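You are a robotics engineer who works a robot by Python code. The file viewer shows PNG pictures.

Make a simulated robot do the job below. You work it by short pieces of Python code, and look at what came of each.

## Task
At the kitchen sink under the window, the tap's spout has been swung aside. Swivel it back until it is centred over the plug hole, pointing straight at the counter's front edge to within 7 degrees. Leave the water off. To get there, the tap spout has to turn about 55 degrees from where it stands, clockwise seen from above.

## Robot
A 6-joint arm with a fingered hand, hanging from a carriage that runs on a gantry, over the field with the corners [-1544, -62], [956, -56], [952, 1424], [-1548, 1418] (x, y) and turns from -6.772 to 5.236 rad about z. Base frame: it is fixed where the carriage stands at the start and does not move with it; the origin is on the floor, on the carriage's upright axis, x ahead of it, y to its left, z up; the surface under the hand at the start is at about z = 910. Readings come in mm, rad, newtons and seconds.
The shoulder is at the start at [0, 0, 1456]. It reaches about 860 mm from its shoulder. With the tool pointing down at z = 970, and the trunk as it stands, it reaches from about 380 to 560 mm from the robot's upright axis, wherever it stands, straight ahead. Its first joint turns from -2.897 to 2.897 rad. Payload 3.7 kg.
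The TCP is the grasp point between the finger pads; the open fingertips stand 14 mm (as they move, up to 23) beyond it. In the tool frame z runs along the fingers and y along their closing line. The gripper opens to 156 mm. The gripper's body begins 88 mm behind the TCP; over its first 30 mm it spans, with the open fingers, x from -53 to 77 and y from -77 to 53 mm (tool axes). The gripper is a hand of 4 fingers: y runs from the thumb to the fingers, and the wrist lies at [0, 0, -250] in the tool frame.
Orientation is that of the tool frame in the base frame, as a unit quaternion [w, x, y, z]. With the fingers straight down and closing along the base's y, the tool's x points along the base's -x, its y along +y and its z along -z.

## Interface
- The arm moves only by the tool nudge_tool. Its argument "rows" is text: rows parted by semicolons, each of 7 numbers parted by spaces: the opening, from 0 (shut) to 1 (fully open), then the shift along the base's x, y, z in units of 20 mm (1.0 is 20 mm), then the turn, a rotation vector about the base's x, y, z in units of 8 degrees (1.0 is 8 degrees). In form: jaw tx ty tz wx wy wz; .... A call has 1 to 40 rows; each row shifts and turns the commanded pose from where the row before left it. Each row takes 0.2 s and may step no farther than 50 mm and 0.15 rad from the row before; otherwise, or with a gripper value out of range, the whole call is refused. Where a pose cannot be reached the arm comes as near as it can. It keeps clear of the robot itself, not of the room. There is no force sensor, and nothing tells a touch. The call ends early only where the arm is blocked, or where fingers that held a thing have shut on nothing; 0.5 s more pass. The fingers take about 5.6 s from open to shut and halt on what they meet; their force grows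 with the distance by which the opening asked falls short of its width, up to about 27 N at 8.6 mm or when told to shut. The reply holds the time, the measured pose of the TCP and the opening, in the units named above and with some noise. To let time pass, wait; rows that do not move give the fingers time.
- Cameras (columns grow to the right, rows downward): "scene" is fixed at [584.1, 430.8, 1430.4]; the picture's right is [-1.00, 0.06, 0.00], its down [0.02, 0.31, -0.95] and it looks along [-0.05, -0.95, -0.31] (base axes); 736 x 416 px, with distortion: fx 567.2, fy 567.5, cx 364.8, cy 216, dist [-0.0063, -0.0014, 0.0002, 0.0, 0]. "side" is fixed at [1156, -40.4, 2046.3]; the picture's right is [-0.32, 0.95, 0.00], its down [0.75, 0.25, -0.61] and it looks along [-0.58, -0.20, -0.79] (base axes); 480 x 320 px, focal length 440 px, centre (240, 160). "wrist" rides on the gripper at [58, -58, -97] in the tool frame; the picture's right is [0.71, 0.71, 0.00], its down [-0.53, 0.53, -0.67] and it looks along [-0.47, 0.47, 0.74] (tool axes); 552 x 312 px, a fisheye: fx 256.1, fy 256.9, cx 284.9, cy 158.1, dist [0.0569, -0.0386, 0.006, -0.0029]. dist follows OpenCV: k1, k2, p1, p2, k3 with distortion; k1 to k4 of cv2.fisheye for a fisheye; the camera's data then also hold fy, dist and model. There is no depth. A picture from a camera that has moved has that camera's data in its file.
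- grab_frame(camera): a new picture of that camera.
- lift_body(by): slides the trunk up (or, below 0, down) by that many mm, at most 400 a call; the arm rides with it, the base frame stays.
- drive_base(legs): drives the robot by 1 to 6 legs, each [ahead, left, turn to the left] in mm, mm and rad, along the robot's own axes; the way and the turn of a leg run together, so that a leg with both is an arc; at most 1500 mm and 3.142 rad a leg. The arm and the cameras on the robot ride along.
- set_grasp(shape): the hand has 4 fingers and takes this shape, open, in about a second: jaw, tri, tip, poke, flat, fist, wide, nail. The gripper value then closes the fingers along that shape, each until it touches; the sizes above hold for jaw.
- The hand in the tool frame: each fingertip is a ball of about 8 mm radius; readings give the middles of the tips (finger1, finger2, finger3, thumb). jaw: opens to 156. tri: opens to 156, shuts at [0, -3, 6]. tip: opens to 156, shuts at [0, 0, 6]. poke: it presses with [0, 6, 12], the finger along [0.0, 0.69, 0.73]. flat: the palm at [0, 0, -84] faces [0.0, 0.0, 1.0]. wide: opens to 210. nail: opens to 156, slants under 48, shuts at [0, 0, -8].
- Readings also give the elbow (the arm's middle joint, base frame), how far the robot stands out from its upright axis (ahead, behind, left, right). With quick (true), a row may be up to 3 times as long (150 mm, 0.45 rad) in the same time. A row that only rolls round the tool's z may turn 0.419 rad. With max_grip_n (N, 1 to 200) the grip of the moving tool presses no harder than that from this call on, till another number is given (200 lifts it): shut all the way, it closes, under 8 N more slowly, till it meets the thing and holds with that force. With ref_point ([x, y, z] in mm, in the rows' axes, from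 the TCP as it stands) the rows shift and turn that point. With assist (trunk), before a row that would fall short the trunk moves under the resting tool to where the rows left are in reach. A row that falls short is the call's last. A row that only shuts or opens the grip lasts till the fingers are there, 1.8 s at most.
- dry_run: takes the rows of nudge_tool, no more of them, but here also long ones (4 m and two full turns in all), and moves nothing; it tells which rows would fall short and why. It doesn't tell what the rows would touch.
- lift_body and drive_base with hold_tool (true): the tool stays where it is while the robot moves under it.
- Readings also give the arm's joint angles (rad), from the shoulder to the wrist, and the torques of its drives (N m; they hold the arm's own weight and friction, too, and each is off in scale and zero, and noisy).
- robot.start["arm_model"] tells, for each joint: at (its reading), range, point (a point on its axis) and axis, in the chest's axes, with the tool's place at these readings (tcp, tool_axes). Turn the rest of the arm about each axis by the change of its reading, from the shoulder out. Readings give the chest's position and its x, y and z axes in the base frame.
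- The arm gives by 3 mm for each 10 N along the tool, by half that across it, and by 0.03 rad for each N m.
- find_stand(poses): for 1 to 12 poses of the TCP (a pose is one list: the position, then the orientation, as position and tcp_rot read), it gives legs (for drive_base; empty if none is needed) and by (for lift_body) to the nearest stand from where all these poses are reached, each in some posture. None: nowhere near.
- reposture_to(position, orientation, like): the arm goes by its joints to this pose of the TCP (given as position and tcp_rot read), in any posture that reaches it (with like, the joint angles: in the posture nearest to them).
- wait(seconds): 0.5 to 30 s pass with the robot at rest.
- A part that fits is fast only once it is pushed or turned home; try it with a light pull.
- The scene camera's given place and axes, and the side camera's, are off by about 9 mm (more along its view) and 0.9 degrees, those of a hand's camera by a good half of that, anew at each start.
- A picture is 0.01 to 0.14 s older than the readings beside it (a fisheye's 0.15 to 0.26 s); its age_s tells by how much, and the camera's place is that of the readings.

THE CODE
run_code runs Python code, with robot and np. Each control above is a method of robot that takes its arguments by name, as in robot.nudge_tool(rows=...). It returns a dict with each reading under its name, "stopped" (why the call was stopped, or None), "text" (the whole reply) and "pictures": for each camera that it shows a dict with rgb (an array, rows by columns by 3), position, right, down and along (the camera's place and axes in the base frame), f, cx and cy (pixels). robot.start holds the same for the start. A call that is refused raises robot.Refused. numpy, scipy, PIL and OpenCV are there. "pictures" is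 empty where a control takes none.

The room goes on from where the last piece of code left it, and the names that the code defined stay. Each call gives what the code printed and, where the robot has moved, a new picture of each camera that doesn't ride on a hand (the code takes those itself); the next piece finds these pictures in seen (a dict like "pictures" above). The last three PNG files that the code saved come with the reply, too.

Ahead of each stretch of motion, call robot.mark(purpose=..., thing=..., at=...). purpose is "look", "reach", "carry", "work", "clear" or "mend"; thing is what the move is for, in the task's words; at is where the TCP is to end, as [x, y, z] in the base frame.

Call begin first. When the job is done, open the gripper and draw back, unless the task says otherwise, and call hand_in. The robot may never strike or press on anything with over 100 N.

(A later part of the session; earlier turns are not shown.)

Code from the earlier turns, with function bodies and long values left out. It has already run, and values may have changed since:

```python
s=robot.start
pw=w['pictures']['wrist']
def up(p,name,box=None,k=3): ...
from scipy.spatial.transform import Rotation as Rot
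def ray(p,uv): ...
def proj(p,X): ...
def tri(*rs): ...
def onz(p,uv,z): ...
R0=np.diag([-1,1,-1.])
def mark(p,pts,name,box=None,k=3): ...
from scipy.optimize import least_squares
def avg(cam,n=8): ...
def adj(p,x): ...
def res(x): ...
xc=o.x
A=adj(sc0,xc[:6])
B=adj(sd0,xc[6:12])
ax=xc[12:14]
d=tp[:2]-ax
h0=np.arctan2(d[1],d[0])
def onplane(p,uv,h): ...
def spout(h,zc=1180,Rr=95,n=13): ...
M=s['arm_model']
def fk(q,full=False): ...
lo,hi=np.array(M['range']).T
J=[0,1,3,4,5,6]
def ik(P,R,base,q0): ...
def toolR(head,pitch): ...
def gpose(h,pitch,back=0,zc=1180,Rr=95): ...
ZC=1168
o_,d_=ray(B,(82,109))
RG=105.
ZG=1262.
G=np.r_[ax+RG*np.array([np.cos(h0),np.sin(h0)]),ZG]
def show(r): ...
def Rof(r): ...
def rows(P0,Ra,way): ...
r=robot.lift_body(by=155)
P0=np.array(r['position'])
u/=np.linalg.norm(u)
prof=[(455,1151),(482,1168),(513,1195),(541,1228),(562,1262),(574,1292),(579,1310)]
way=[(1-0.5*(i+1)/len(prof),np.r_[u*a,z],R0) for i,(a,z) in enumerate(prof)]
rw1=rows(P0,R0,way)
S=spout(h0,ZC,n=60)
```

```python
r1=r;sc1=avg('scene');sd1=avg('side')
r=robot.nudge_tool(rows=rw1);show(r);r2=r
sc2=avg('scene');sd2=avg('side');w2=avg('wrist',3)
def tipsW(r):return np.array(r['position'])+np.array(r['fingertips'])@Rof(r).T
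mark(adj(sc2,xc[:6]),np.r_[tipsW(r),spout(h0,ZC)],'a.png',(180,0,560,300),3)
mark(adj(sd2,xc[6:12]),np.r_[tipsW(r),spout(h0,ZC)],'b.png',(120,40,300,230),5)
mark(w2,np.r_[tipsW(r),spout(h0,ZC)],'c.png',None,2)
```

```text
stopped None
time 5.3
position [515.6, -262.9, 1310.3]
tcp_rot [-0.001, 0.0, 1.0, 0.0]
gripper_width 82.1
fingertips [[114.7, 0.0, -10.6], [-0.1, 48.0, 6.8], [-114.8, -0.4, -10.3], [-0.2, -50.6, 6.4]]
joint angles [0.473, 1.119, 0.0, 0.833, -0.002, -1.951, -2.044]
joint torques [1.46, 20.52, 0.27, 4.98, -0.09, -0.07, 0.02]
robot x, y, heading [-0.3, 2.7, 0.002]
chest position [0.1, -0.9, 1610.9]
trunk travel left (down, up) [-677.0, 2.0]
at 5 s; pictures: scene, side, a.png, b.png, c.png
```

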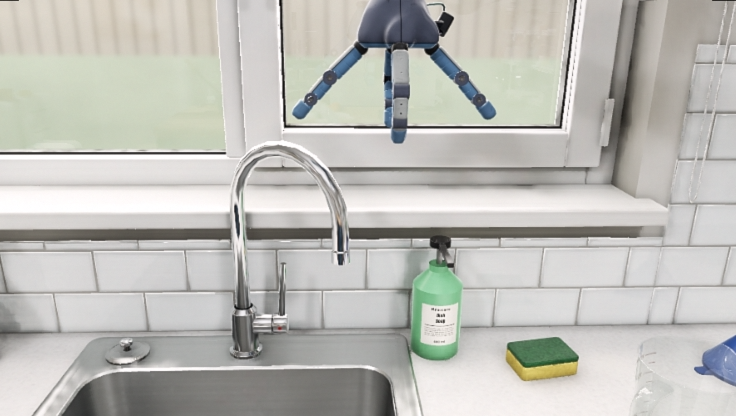

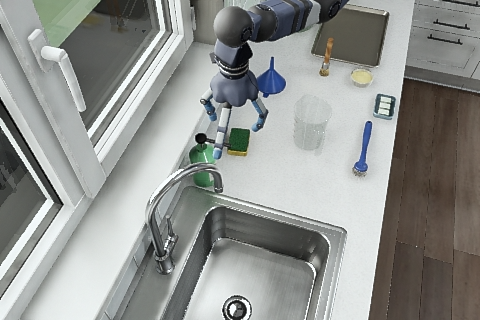

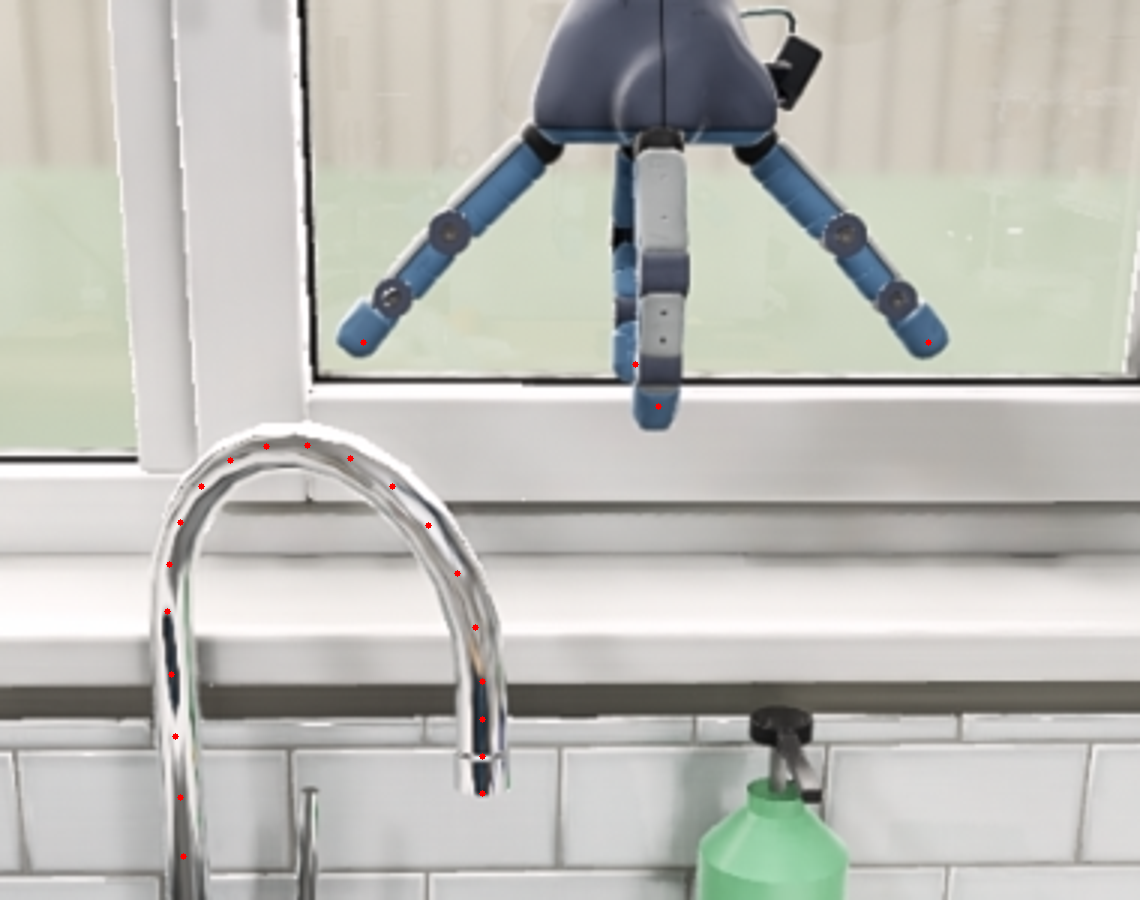

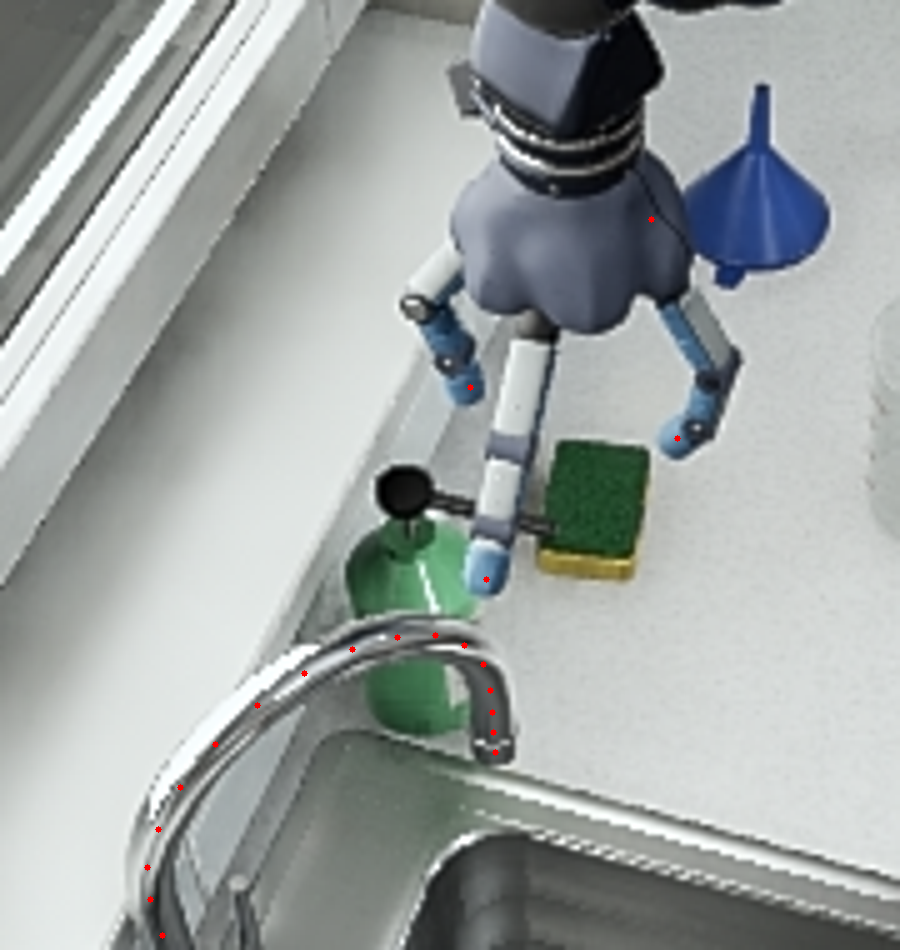

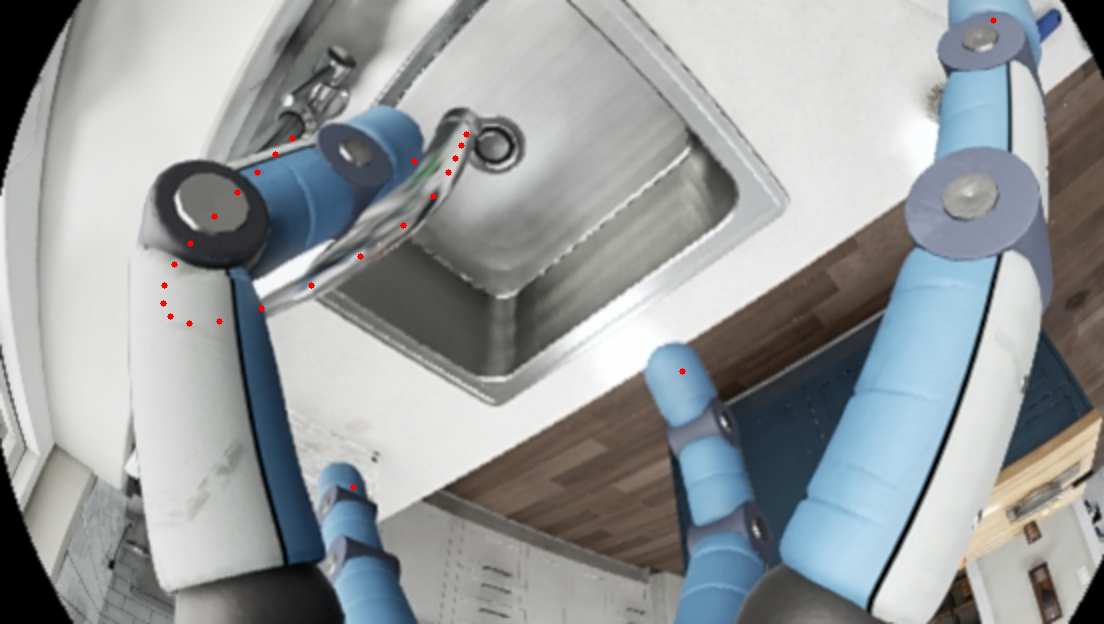

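```python
th=h0-np.pi
R2=lambda a:np.array([[np.cos(a),-np.sin(a)],[np.sin(a),np.cos(a)]])
disp=G[:2]-R2(th)@np.array([515.5,-264.])
leg=R2(-th/2)@disp*(th/2)/np.sin(th/2);print(disp,leg,th)
r=robot.drive_base(legs=[[float(leg[0]),float(leg[1]),float(th)]]);show(r);r3=r
sc3=avg('scene');sd3=avg('side');w3=avg('wrist',3)
mark(adj(sc3,xc[:6]),np.r_[tipsW(r),spout(h0,ZC)],'a.png',(130,0,480,300),3)
mark(adj(sd3,xc[6:12]),np.r_[tipsW(r),spout(h0,ZC)],'b.png',(100,50,280,240),5)
mark(w3,np.r_[tipsW(r),spout(h0,ZC)],'c.png',None,2)
```

```text
[377.60950559 176.06337834] [313.30293331 284.15519046] -0.6007183998139487
stopped None
time 7.9
position [650.6, -339.5, 1310.2]
tcp_rot [0.0, 0.296, 0.955, 0.0]
gripper_width 78.4
fingertips [[114.7, 0.0, -10.6], [-0.6, 47.6, 5.8], [-114.8, -0.4, -10.3], [-0.5, -47.2, 6.2]]
joint angles [0.473, 1.117, 0.0, 0.836, -0.002, -1.953, -2.042]
joint torques [1.64, 20.14, 0.32, 4.99, -0.09, -0.1, 0.08]
robot x, y, heading [373.2, 171.3, -0.602]
chest position [375.1, 168.9, 1610.6]
trunk travel left (down, up) [-678.0, 1.0]
at 8 s; pictures: scene, side, a.png, b.png, c.png
```

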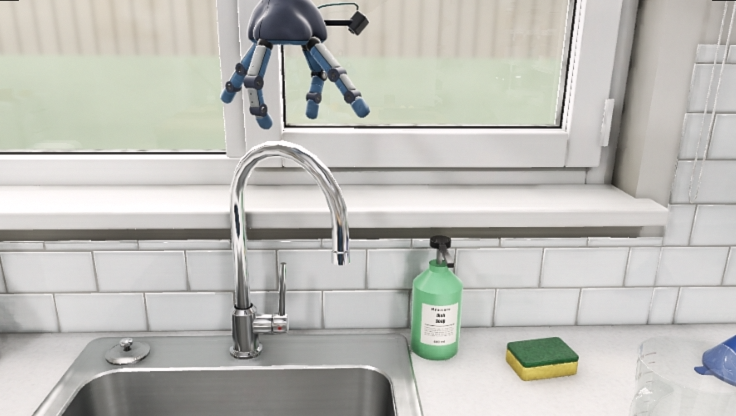

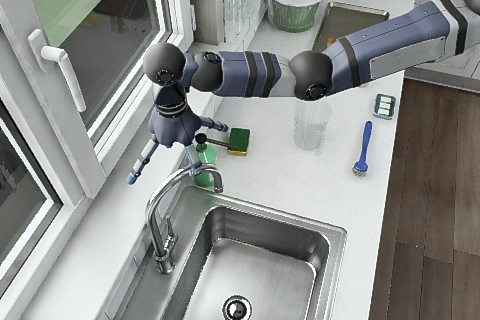

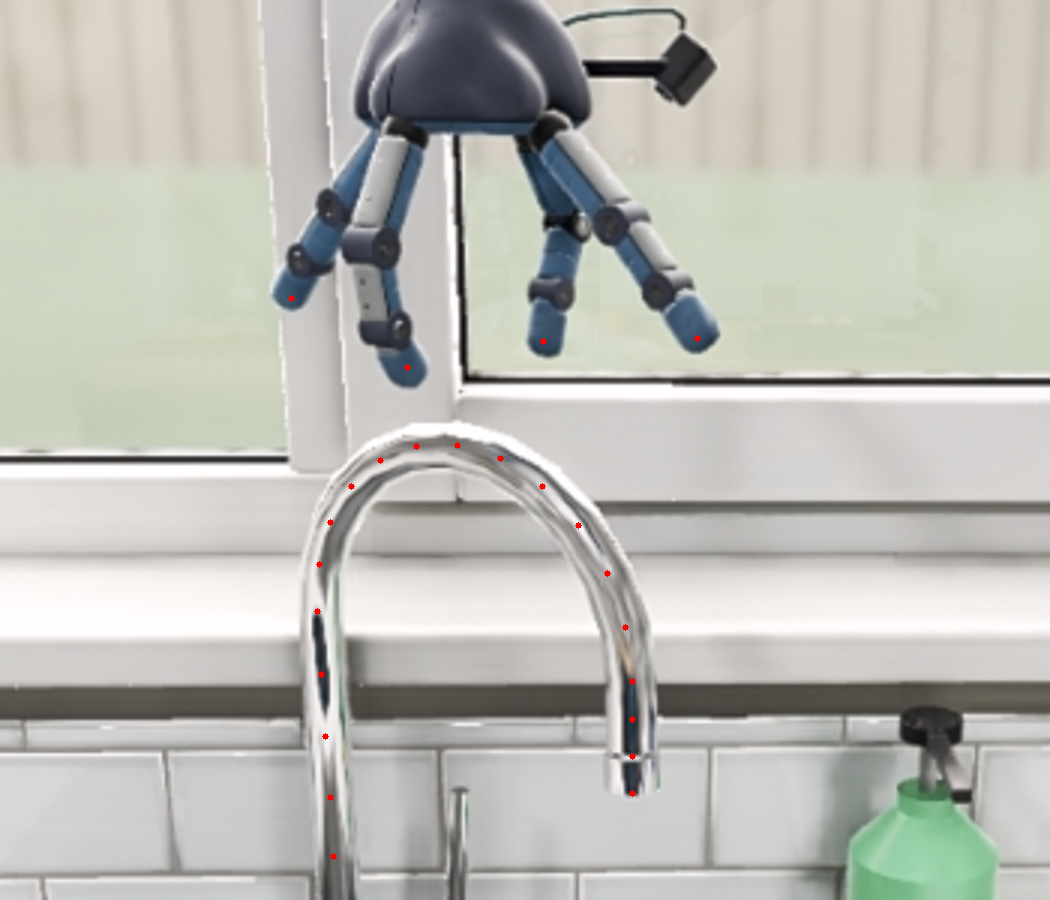

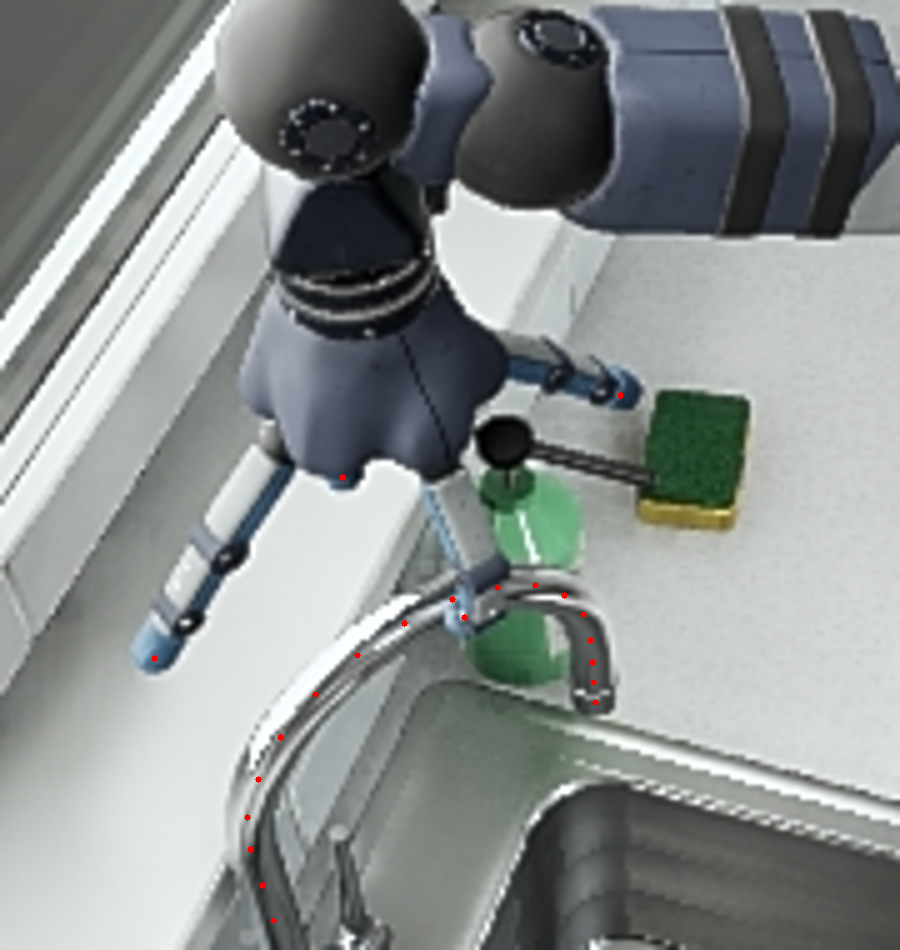

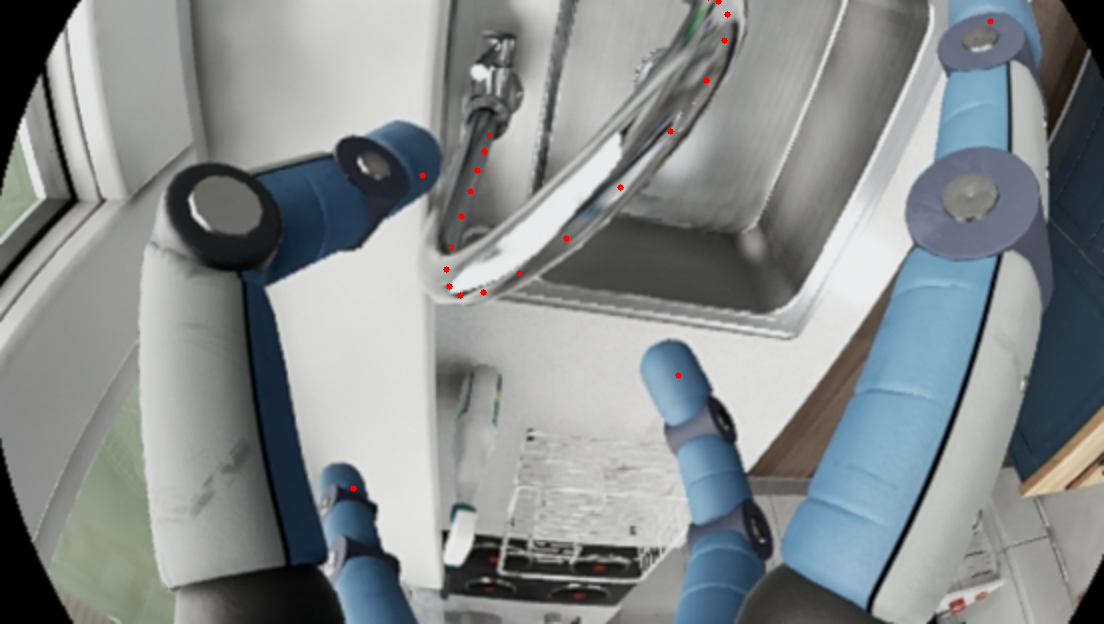

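```python
ZG=1265.5
def gp(h,z=ZG,rad=RG):return np.r_[ax+rad*np.array([np.cos(h),np.sin(h)]),z],Rot.from_euler('z',h-np.pi).as_matrix()@R0
P0=np.array(r['position']);Ra=Rof(r);Pg,Rg=gp(h0)
down=[(j,np.r_[P0[:2]+(Pg[:2]-P0[:2])*a,P0[2]+(ZG-P0[2])*b],Rg) for j,a,b in[(.45,.3,.15),(.41,.7,.4),(.37,.95,.67),(.33,1,.88),(.29,1,1)]]
print(robot.dry_run(rows=rows(P0,Ra,down))['text'])
sw=[(0,*gp(h)) for h in np.linspace(h0,np.radians(87),13)[1:]]
print(robot.dry_run(rows=rows(P0,Ra,down+sw))['text'])
```

```text
every row is in reach
fingertips at the last pose, as now bent (base frame): [[559.0, -269.0, 1276.0], [680.0, -295.0, 1259.0], [748.0, -399.0, 1276.0], [627.0, -373.0, 1259.0]]
every row is in reach
fingertips at the last pose, as now bent (base frame): [[752.0, -174.0, 1276.0], [792.0, -291.0, 1259.0], [739.0, -403.0, 1276.0], [699.0, -286.0, 1259.0]]
at 8 s; pictures: scene, side
```

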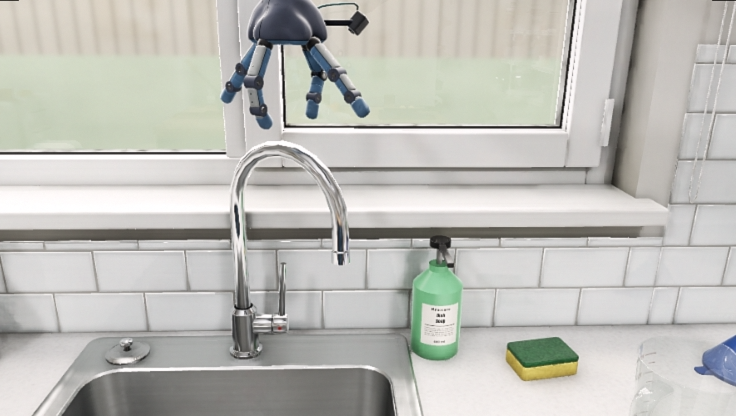

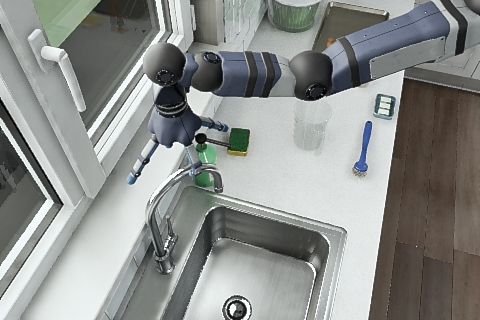

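```python
robot.mark(purpose='reach',thing='tap spout',at=Pg.round().tolist())
r=robot.nudge_tool(rows=rows(P0,Ra,down+[(0,Pg,Rg)]),max_grip_n=20);show(r);r4=r
def views(r,h):
    a=adj(avg('scene'),xc[:6]);b=adj(avg('side'),xc[6:12]);w=avg('wrist',3)
    pts=np.r_[tipsW(r),spout(h,ZC)]
    mark(a,pts,'a.png',(130,20,420,380),3);mark(b,pts,'b.png',(100,80,280,320),4);mark(w,pts,'c.png',None,2)
    return a,b,w
v4=views(r,h0)
```

```text
stopped None
time 11.3
position [653.8, -332.7, 1264.8]
tcp_rot [0.0, 0.296, 0.955, 0.0]
gripper_width 19.4
fingertips [[102.2, -0.1, -0.3], [0.0, 14.8, 5.8], [-101.9, -0.3, -1.6], [0.2, -18.2, 5.0]]
joint angles [0.463, 1.042, 0.0, 0.829, -0.002, -1.871, -2.032]
joint torques [1.09, 20.99, 0.19, 5.17, -0.1, -0.28, 0.08]
robot x, y, heading [373.7, 171.4, -0.602]
chest position [375.5, 169.0, 1610.6]
trunk travel left (down, up) [-678.0, 1.0]
at 11 s; pictures: scene, side, a.png, b.png, c.png
```

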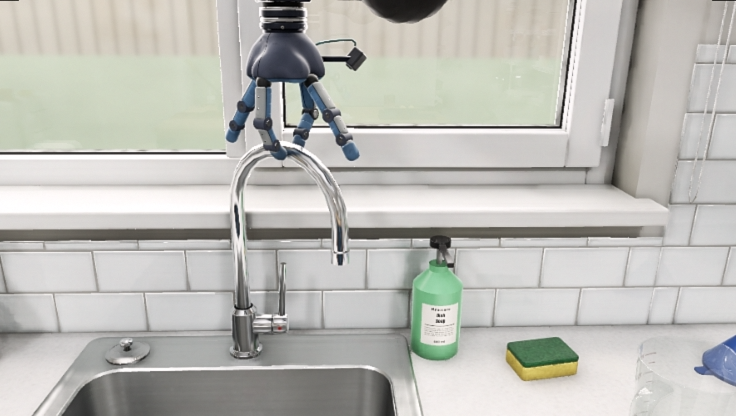

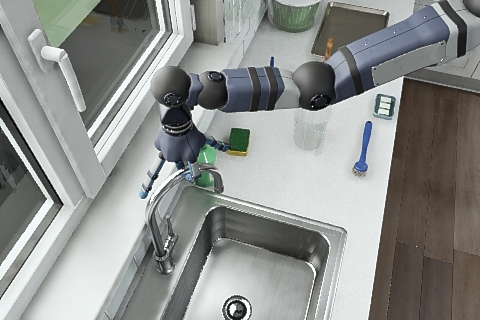

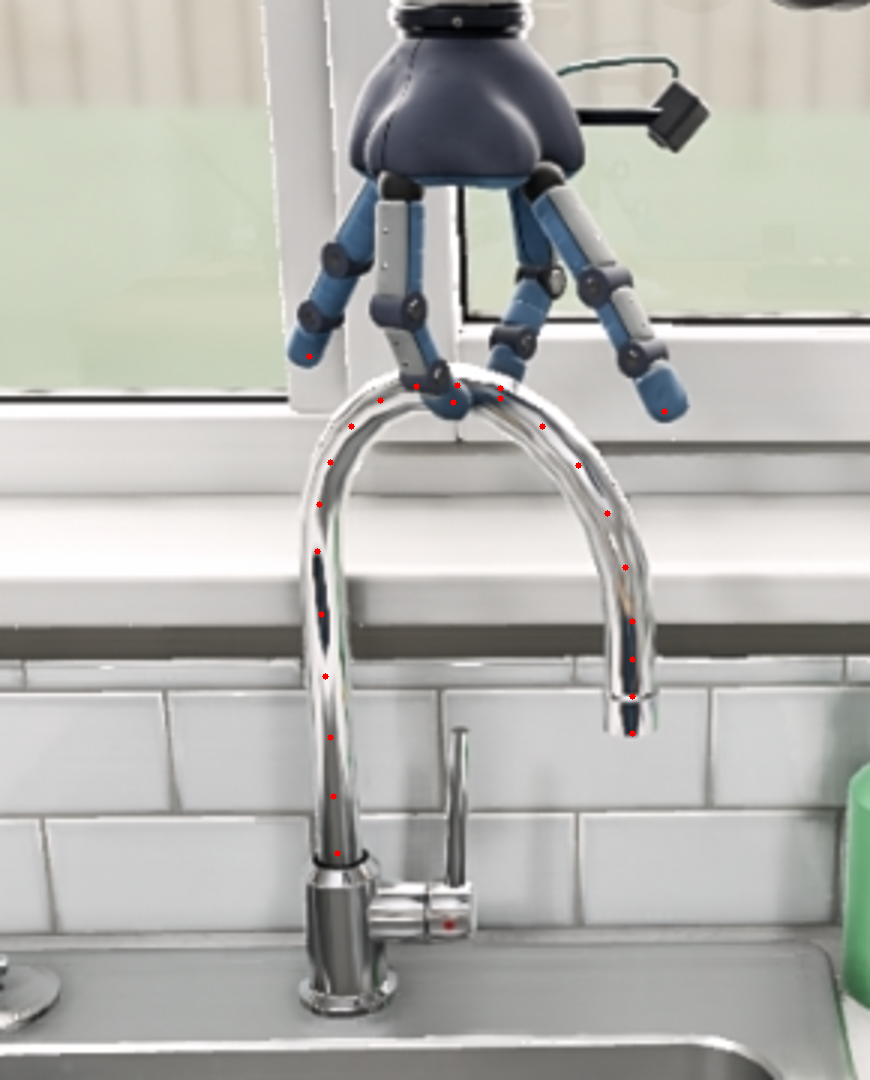

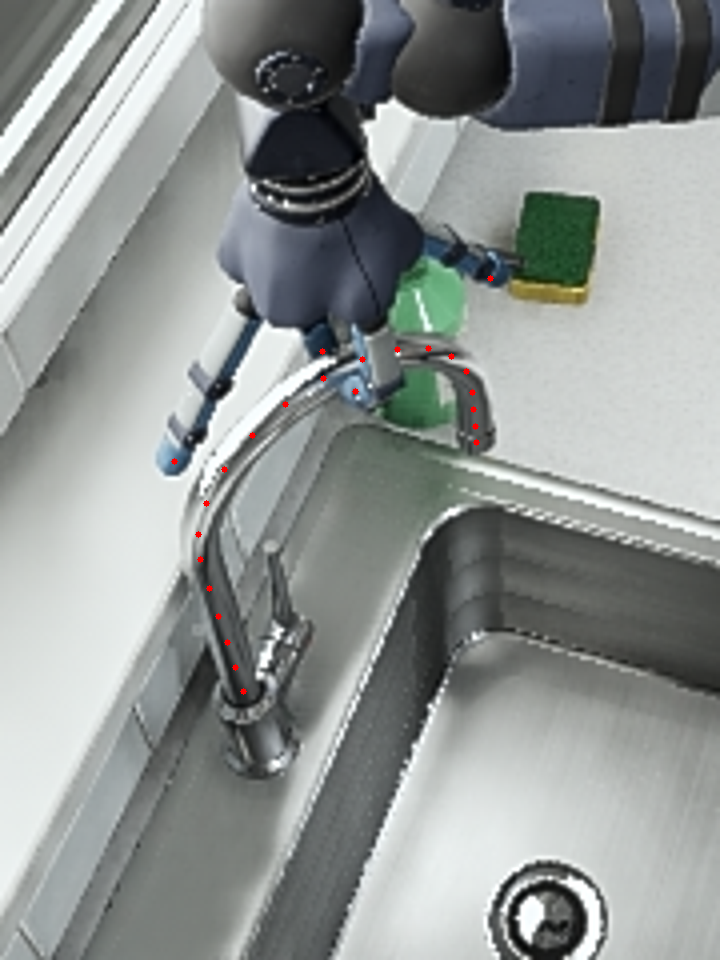

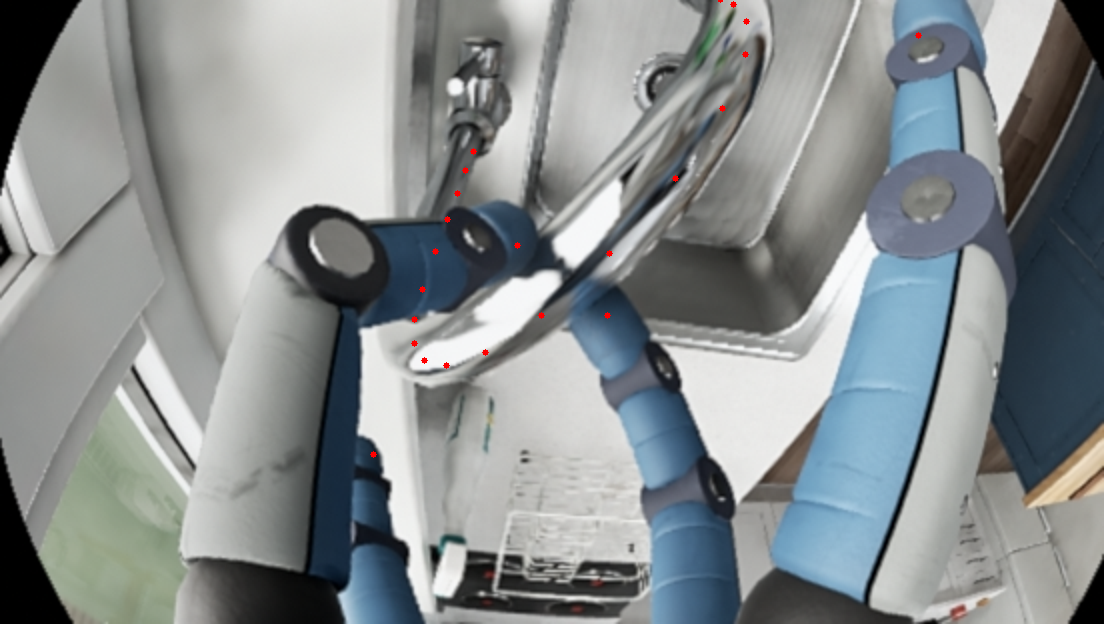

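```python
hE=np.radians(89.)
wts=np.array([.35,.7]+[1]*9+[.7,.35]);hs=h0+(hE-h0)*np.cumsum(wts)/wts.sum()
sw=[(0,*gp(h)) for h in hs]
robot.mark(purpose='work',thing='tap spout',at=sw[-1][1].round().tolist())
r=robot.nudge_tool(rows=rows(Pg,Rg,sw));show(r);r5=r
v5=views(r,np.pi/2)
```

```text
stopped None
time 14.2
position [741.6, -289.7, 1264.5]
tcp_rot [-0.001, 0.714, 0.7, -0.001]
gripper_width 19.5
fingertips [[89.8, 0.2, 4.8], [0.0, 14.8, 5.8], [-89.8, -0.1, 5.2], [0.2, -18.2, 5.0]]
joint angles [0.295, 1.124, 0.0, 0.653, -0.014, -1.777, -0.864]
joint torques [0.22, 20.38, 0.51, 5.26, -0.09, -0.51, 0.02]
robot x, y, heading [373.7, 171.5, -0.602]
chest position [375.5, 169.0, 1610.6]
trunk travel left (down, up) [-678.0, 1.0]
at 14 s; pictures: scene, side, a.png, b.png, c.png
```

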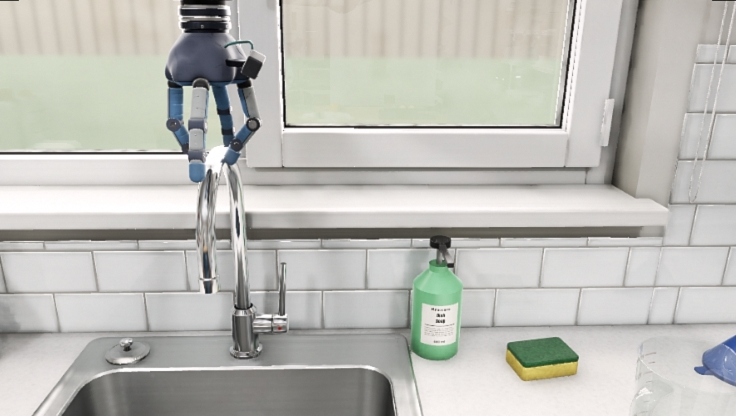

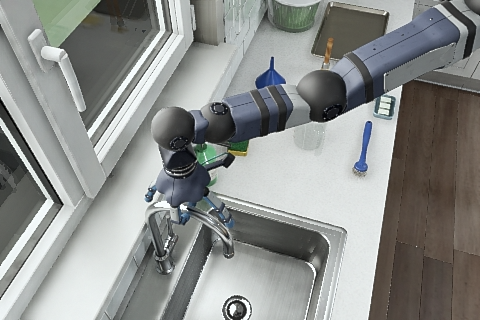

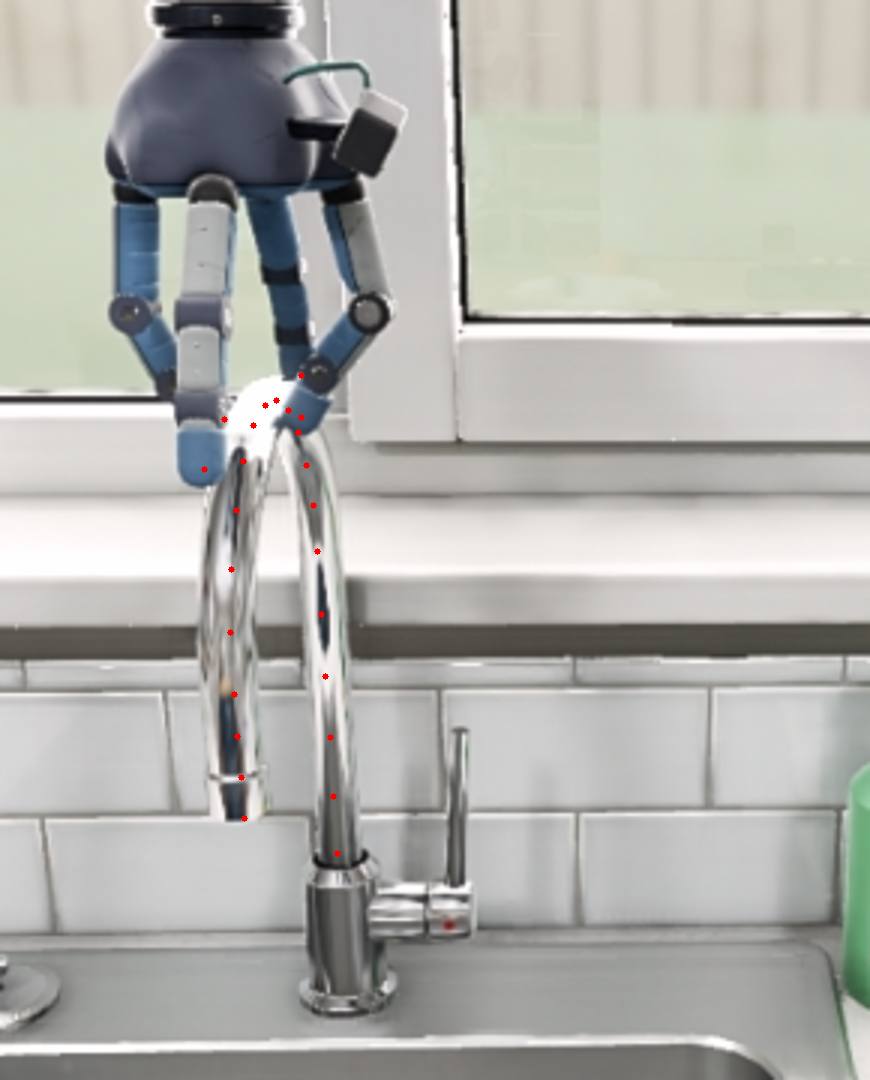

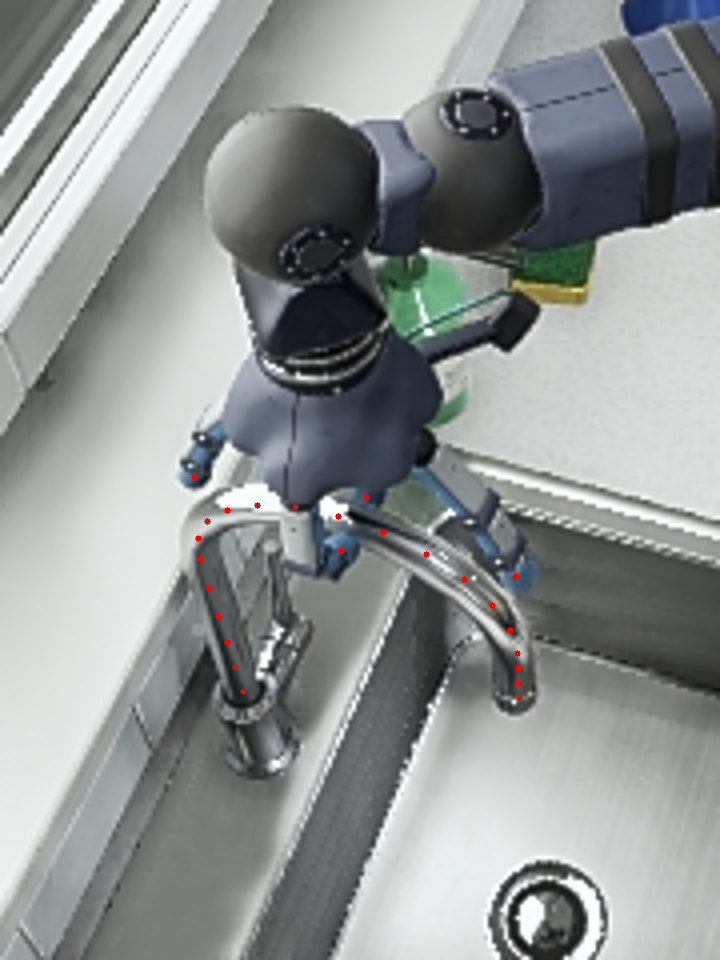

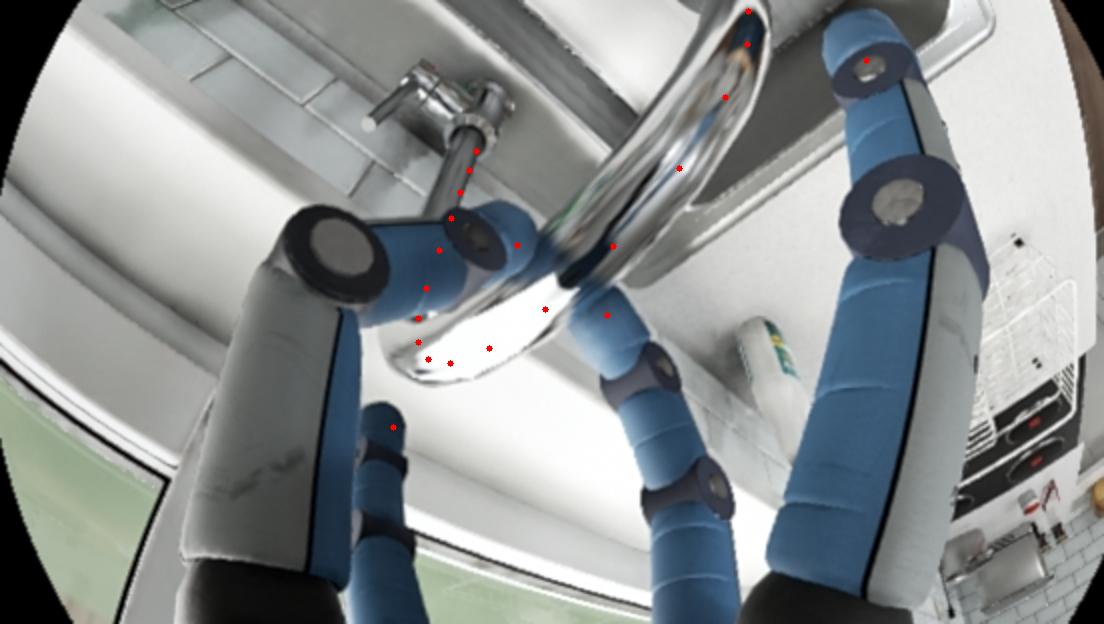

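```python
a,b,w=v5
T,e=tri(ray(a,(238/3+129.5,815/3+19.5)),ray(b,(516/4+99.5,701/4+79.5)));dd=T[:2]-ax
print(T,e,np.linalg.norm(dd),np.degrees(np.arctan2(dd[1],dd[0])))
print('plug',tri(ray(B,(236.7,309.2)),ray(w2,(247,71.5)),ray(pw,(164,162))))
Pe,Re=sw[-1][1:];bs=np.array(r['chest position'][:2]);v=Pe[:2]-bs;a0=np.arctan2(v[1],v[0]);rr=np.linalg.norm(v);print(rr,np.degrees(a0))
out=[(.3,Pe,Re)]
for j,da,z in[(.34,0,1275),(.38,0,1292),(.42,.8,1308),(.46,3,1319),(.5,7,1324),(.53,11.5,1325),(.56,15,1325),(.6,17,1325)]:
    da=np.radians(da);out.append((j,np.r_[bs+rr*np.array([np.cos(a0+da),np.sin(a0+da)]),z],Rot.from_euler('z',da).as_matrix()@Re))
print(robot.dry_run(rows=rows(Pe,Re,out))['text'])
S=spout(np.radians(89),ZC,n=60)
for j,P,R in out:print(P.round(),[round(float(np.linalg.norm(S-(P+R@np.array(f)),axis=1).min()-19)) for f in [(90,0,5),(0,8+78*j,6),(-90,0,5),(0,-8-78*j,6)]])
```

```text
[ 743.3 -203.6 1115. ] [0.1, 0.1] 188.87107707747435 89.07663103910667
plug (array([ 731.8, -196.1,  731.7]), [5.6, 2.4, 4.7])
585.4446313184046 -51.23176607540356
every row is in reach
fingertips at the last pose, as now bent (base frame): [[835.0, -75.0, 1320.0], [874.0, -157.0, 1319.0], [884.0, -248.0, 1320.0], [842.0, -166.0, 1320.0]]
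[ 742. -287. 1266.] [22, 13, 8, 13]
[ 742. -287. 1275.] [29, 16, 16, 16]
[ 742. -287. 1292.] [41, 25, 29, 25]
[ 748. -282. 1308.] [57, 43, 41, 34]
[ 765. -268. 1319.] [77, 67, 50, 38]
[ 795. -239. 1324.] [105, 101, 67, 45]
[ 826. -205. 1325.] [137, 138, 96, 66]
[ 848. -177. 1325.] [163, 169, 122, 87]
[ 860. -160. 1325.] [179, 188, 137, 99]
at 14 s; pictures: scene, side
```

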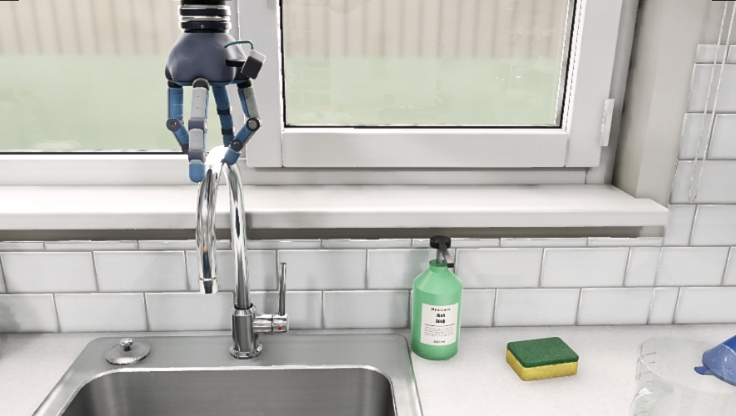

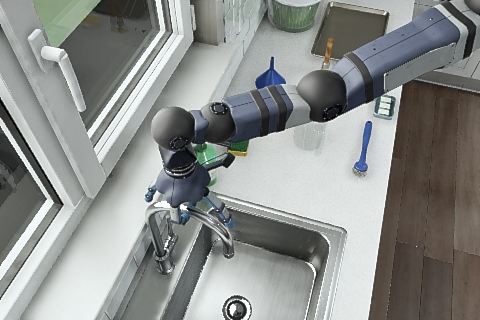

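```python
robot.mark(purpose='clear',thing='tap spout',at=out[-1][1].round().tolist())
r=robot.nudge_tool(rows=rows(Pe,Re,out));show(r)
a=adj(avg('scene'),xc[:6]);b=adj(avg('side'),xc[6:12]);w=avg('wrist',3)
pts=spout(np.pi/2,ZC)
mark(a,pts,'a.png',(130,120,420,416),4);mark(b,np.r_[pts,[[ax[0],ax[1]+190,z] for z in(1000,900,800,745)]],'b.png',(120,170,300,320),6);up(w,'c.png',None,2)
```

```text
stopped None
time 17.5
position [859.3, -160.1, 1325.8]
tcp_rot [0.0, 0.602, 0.799, -0.002]
gripper_width 91.9
fingertips [[113.4, -0.7, -10.7], [0.9, 54.6, 6.0], [-113.9, 0.4, -10.5], [0.5, -53.8, 6.2]]
joint angles [-0.007, 1.169, 0.0, 0.782, -0.016, -1.951, -0.862]
joint torques [1.29, 21.29, 0.48, 4.47, -0.03, -0.14, 0.02]
robot x, y, heading [373.7, 171.4, -0.602]
chest position [375.6, 169.0, 1610.6]
trunk travel left (down, up) [-678.0, 1.0]
at 18 s; pictures: scene, side, a.png, b.png, c.png
```

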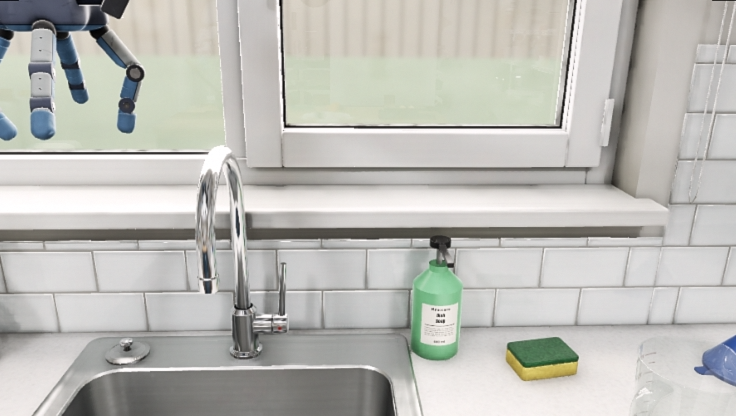

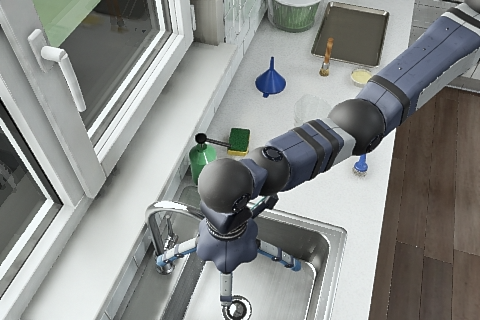

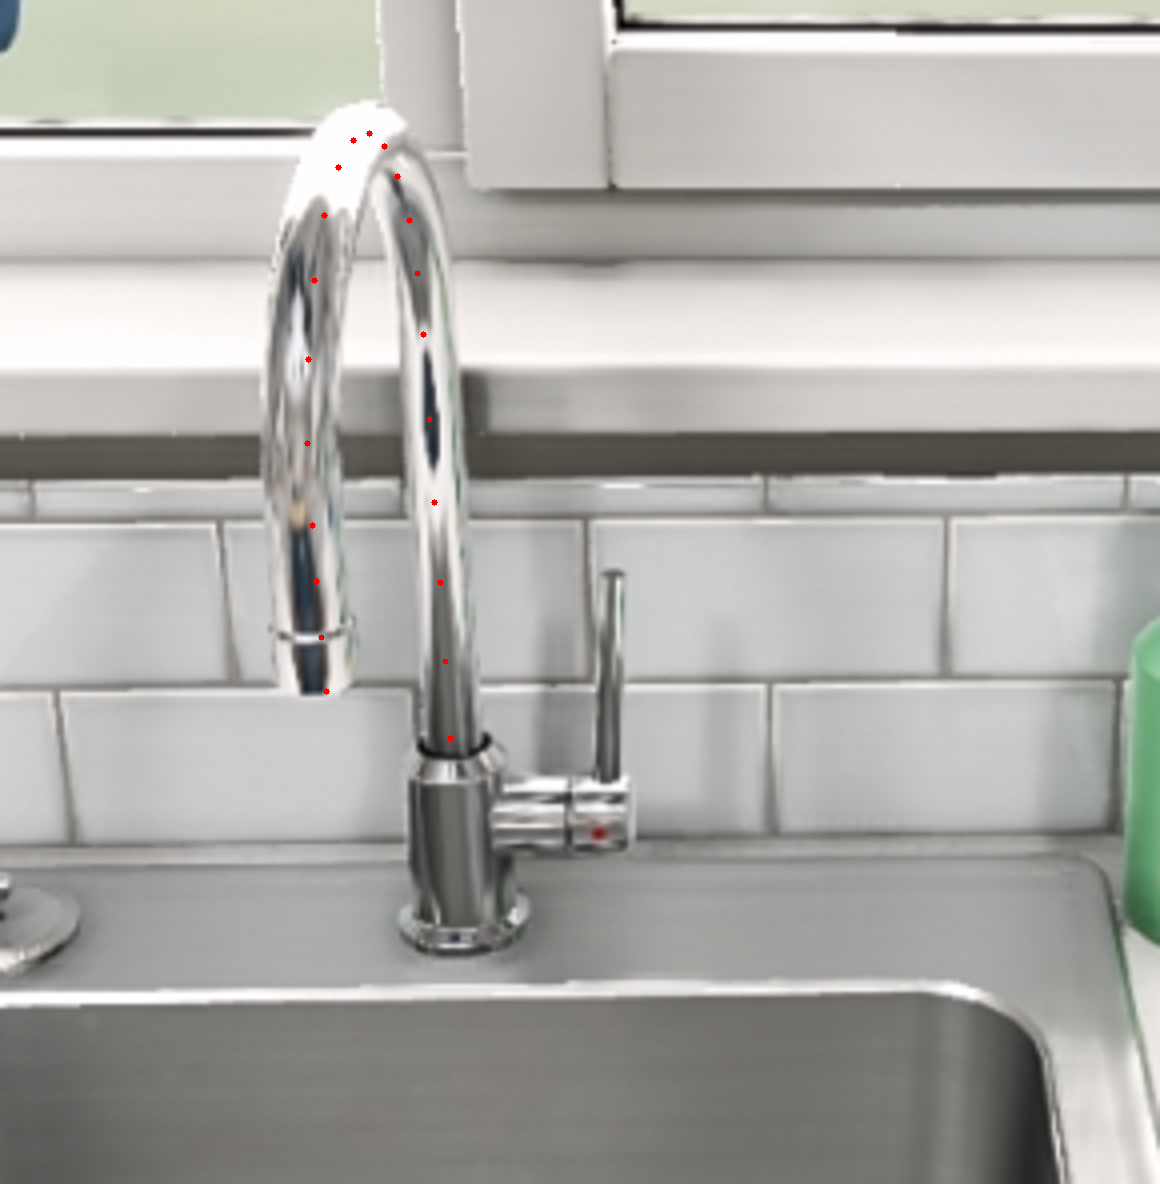

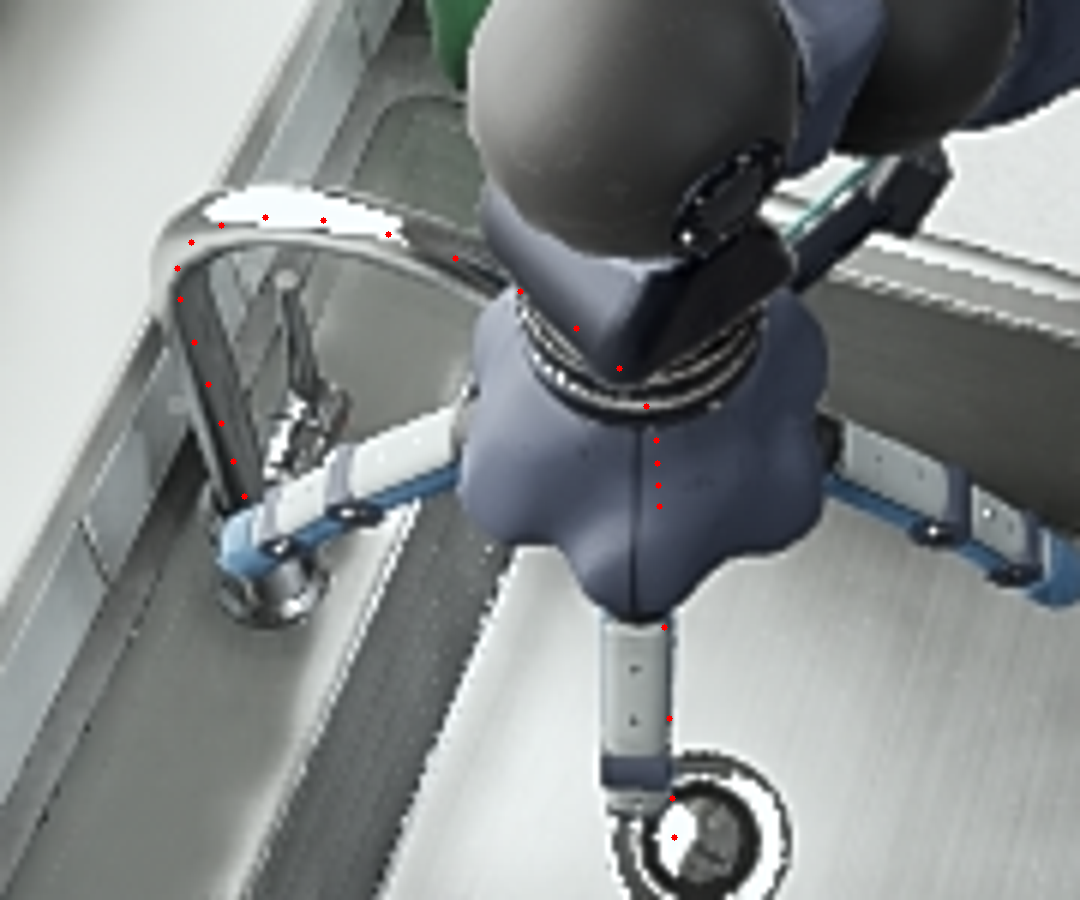

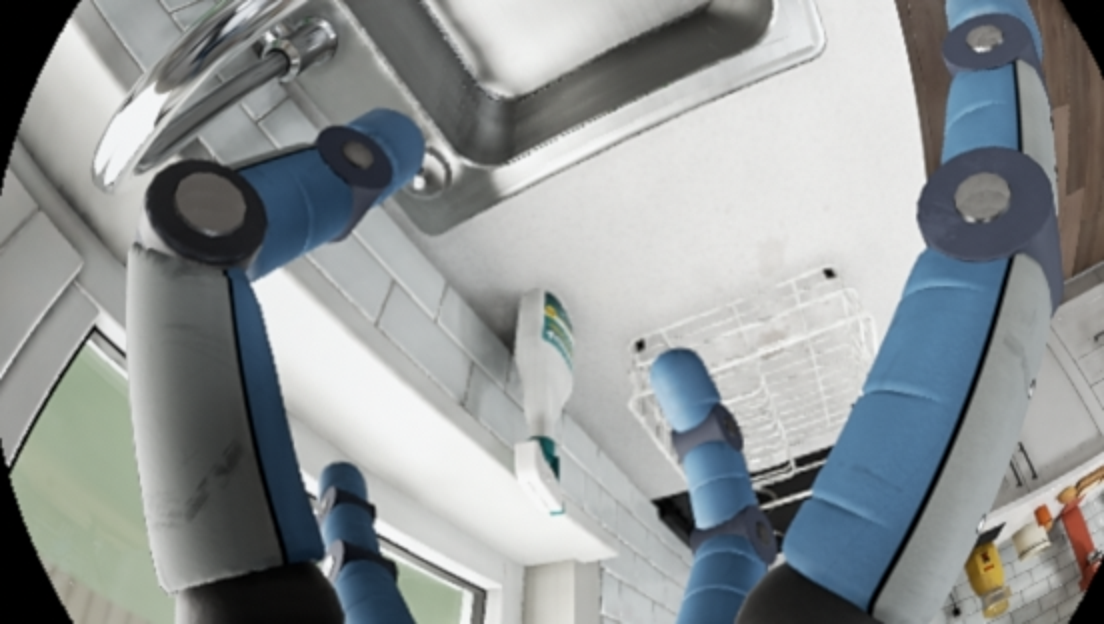

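Request:
hand_in()

```text
Handed in.
```

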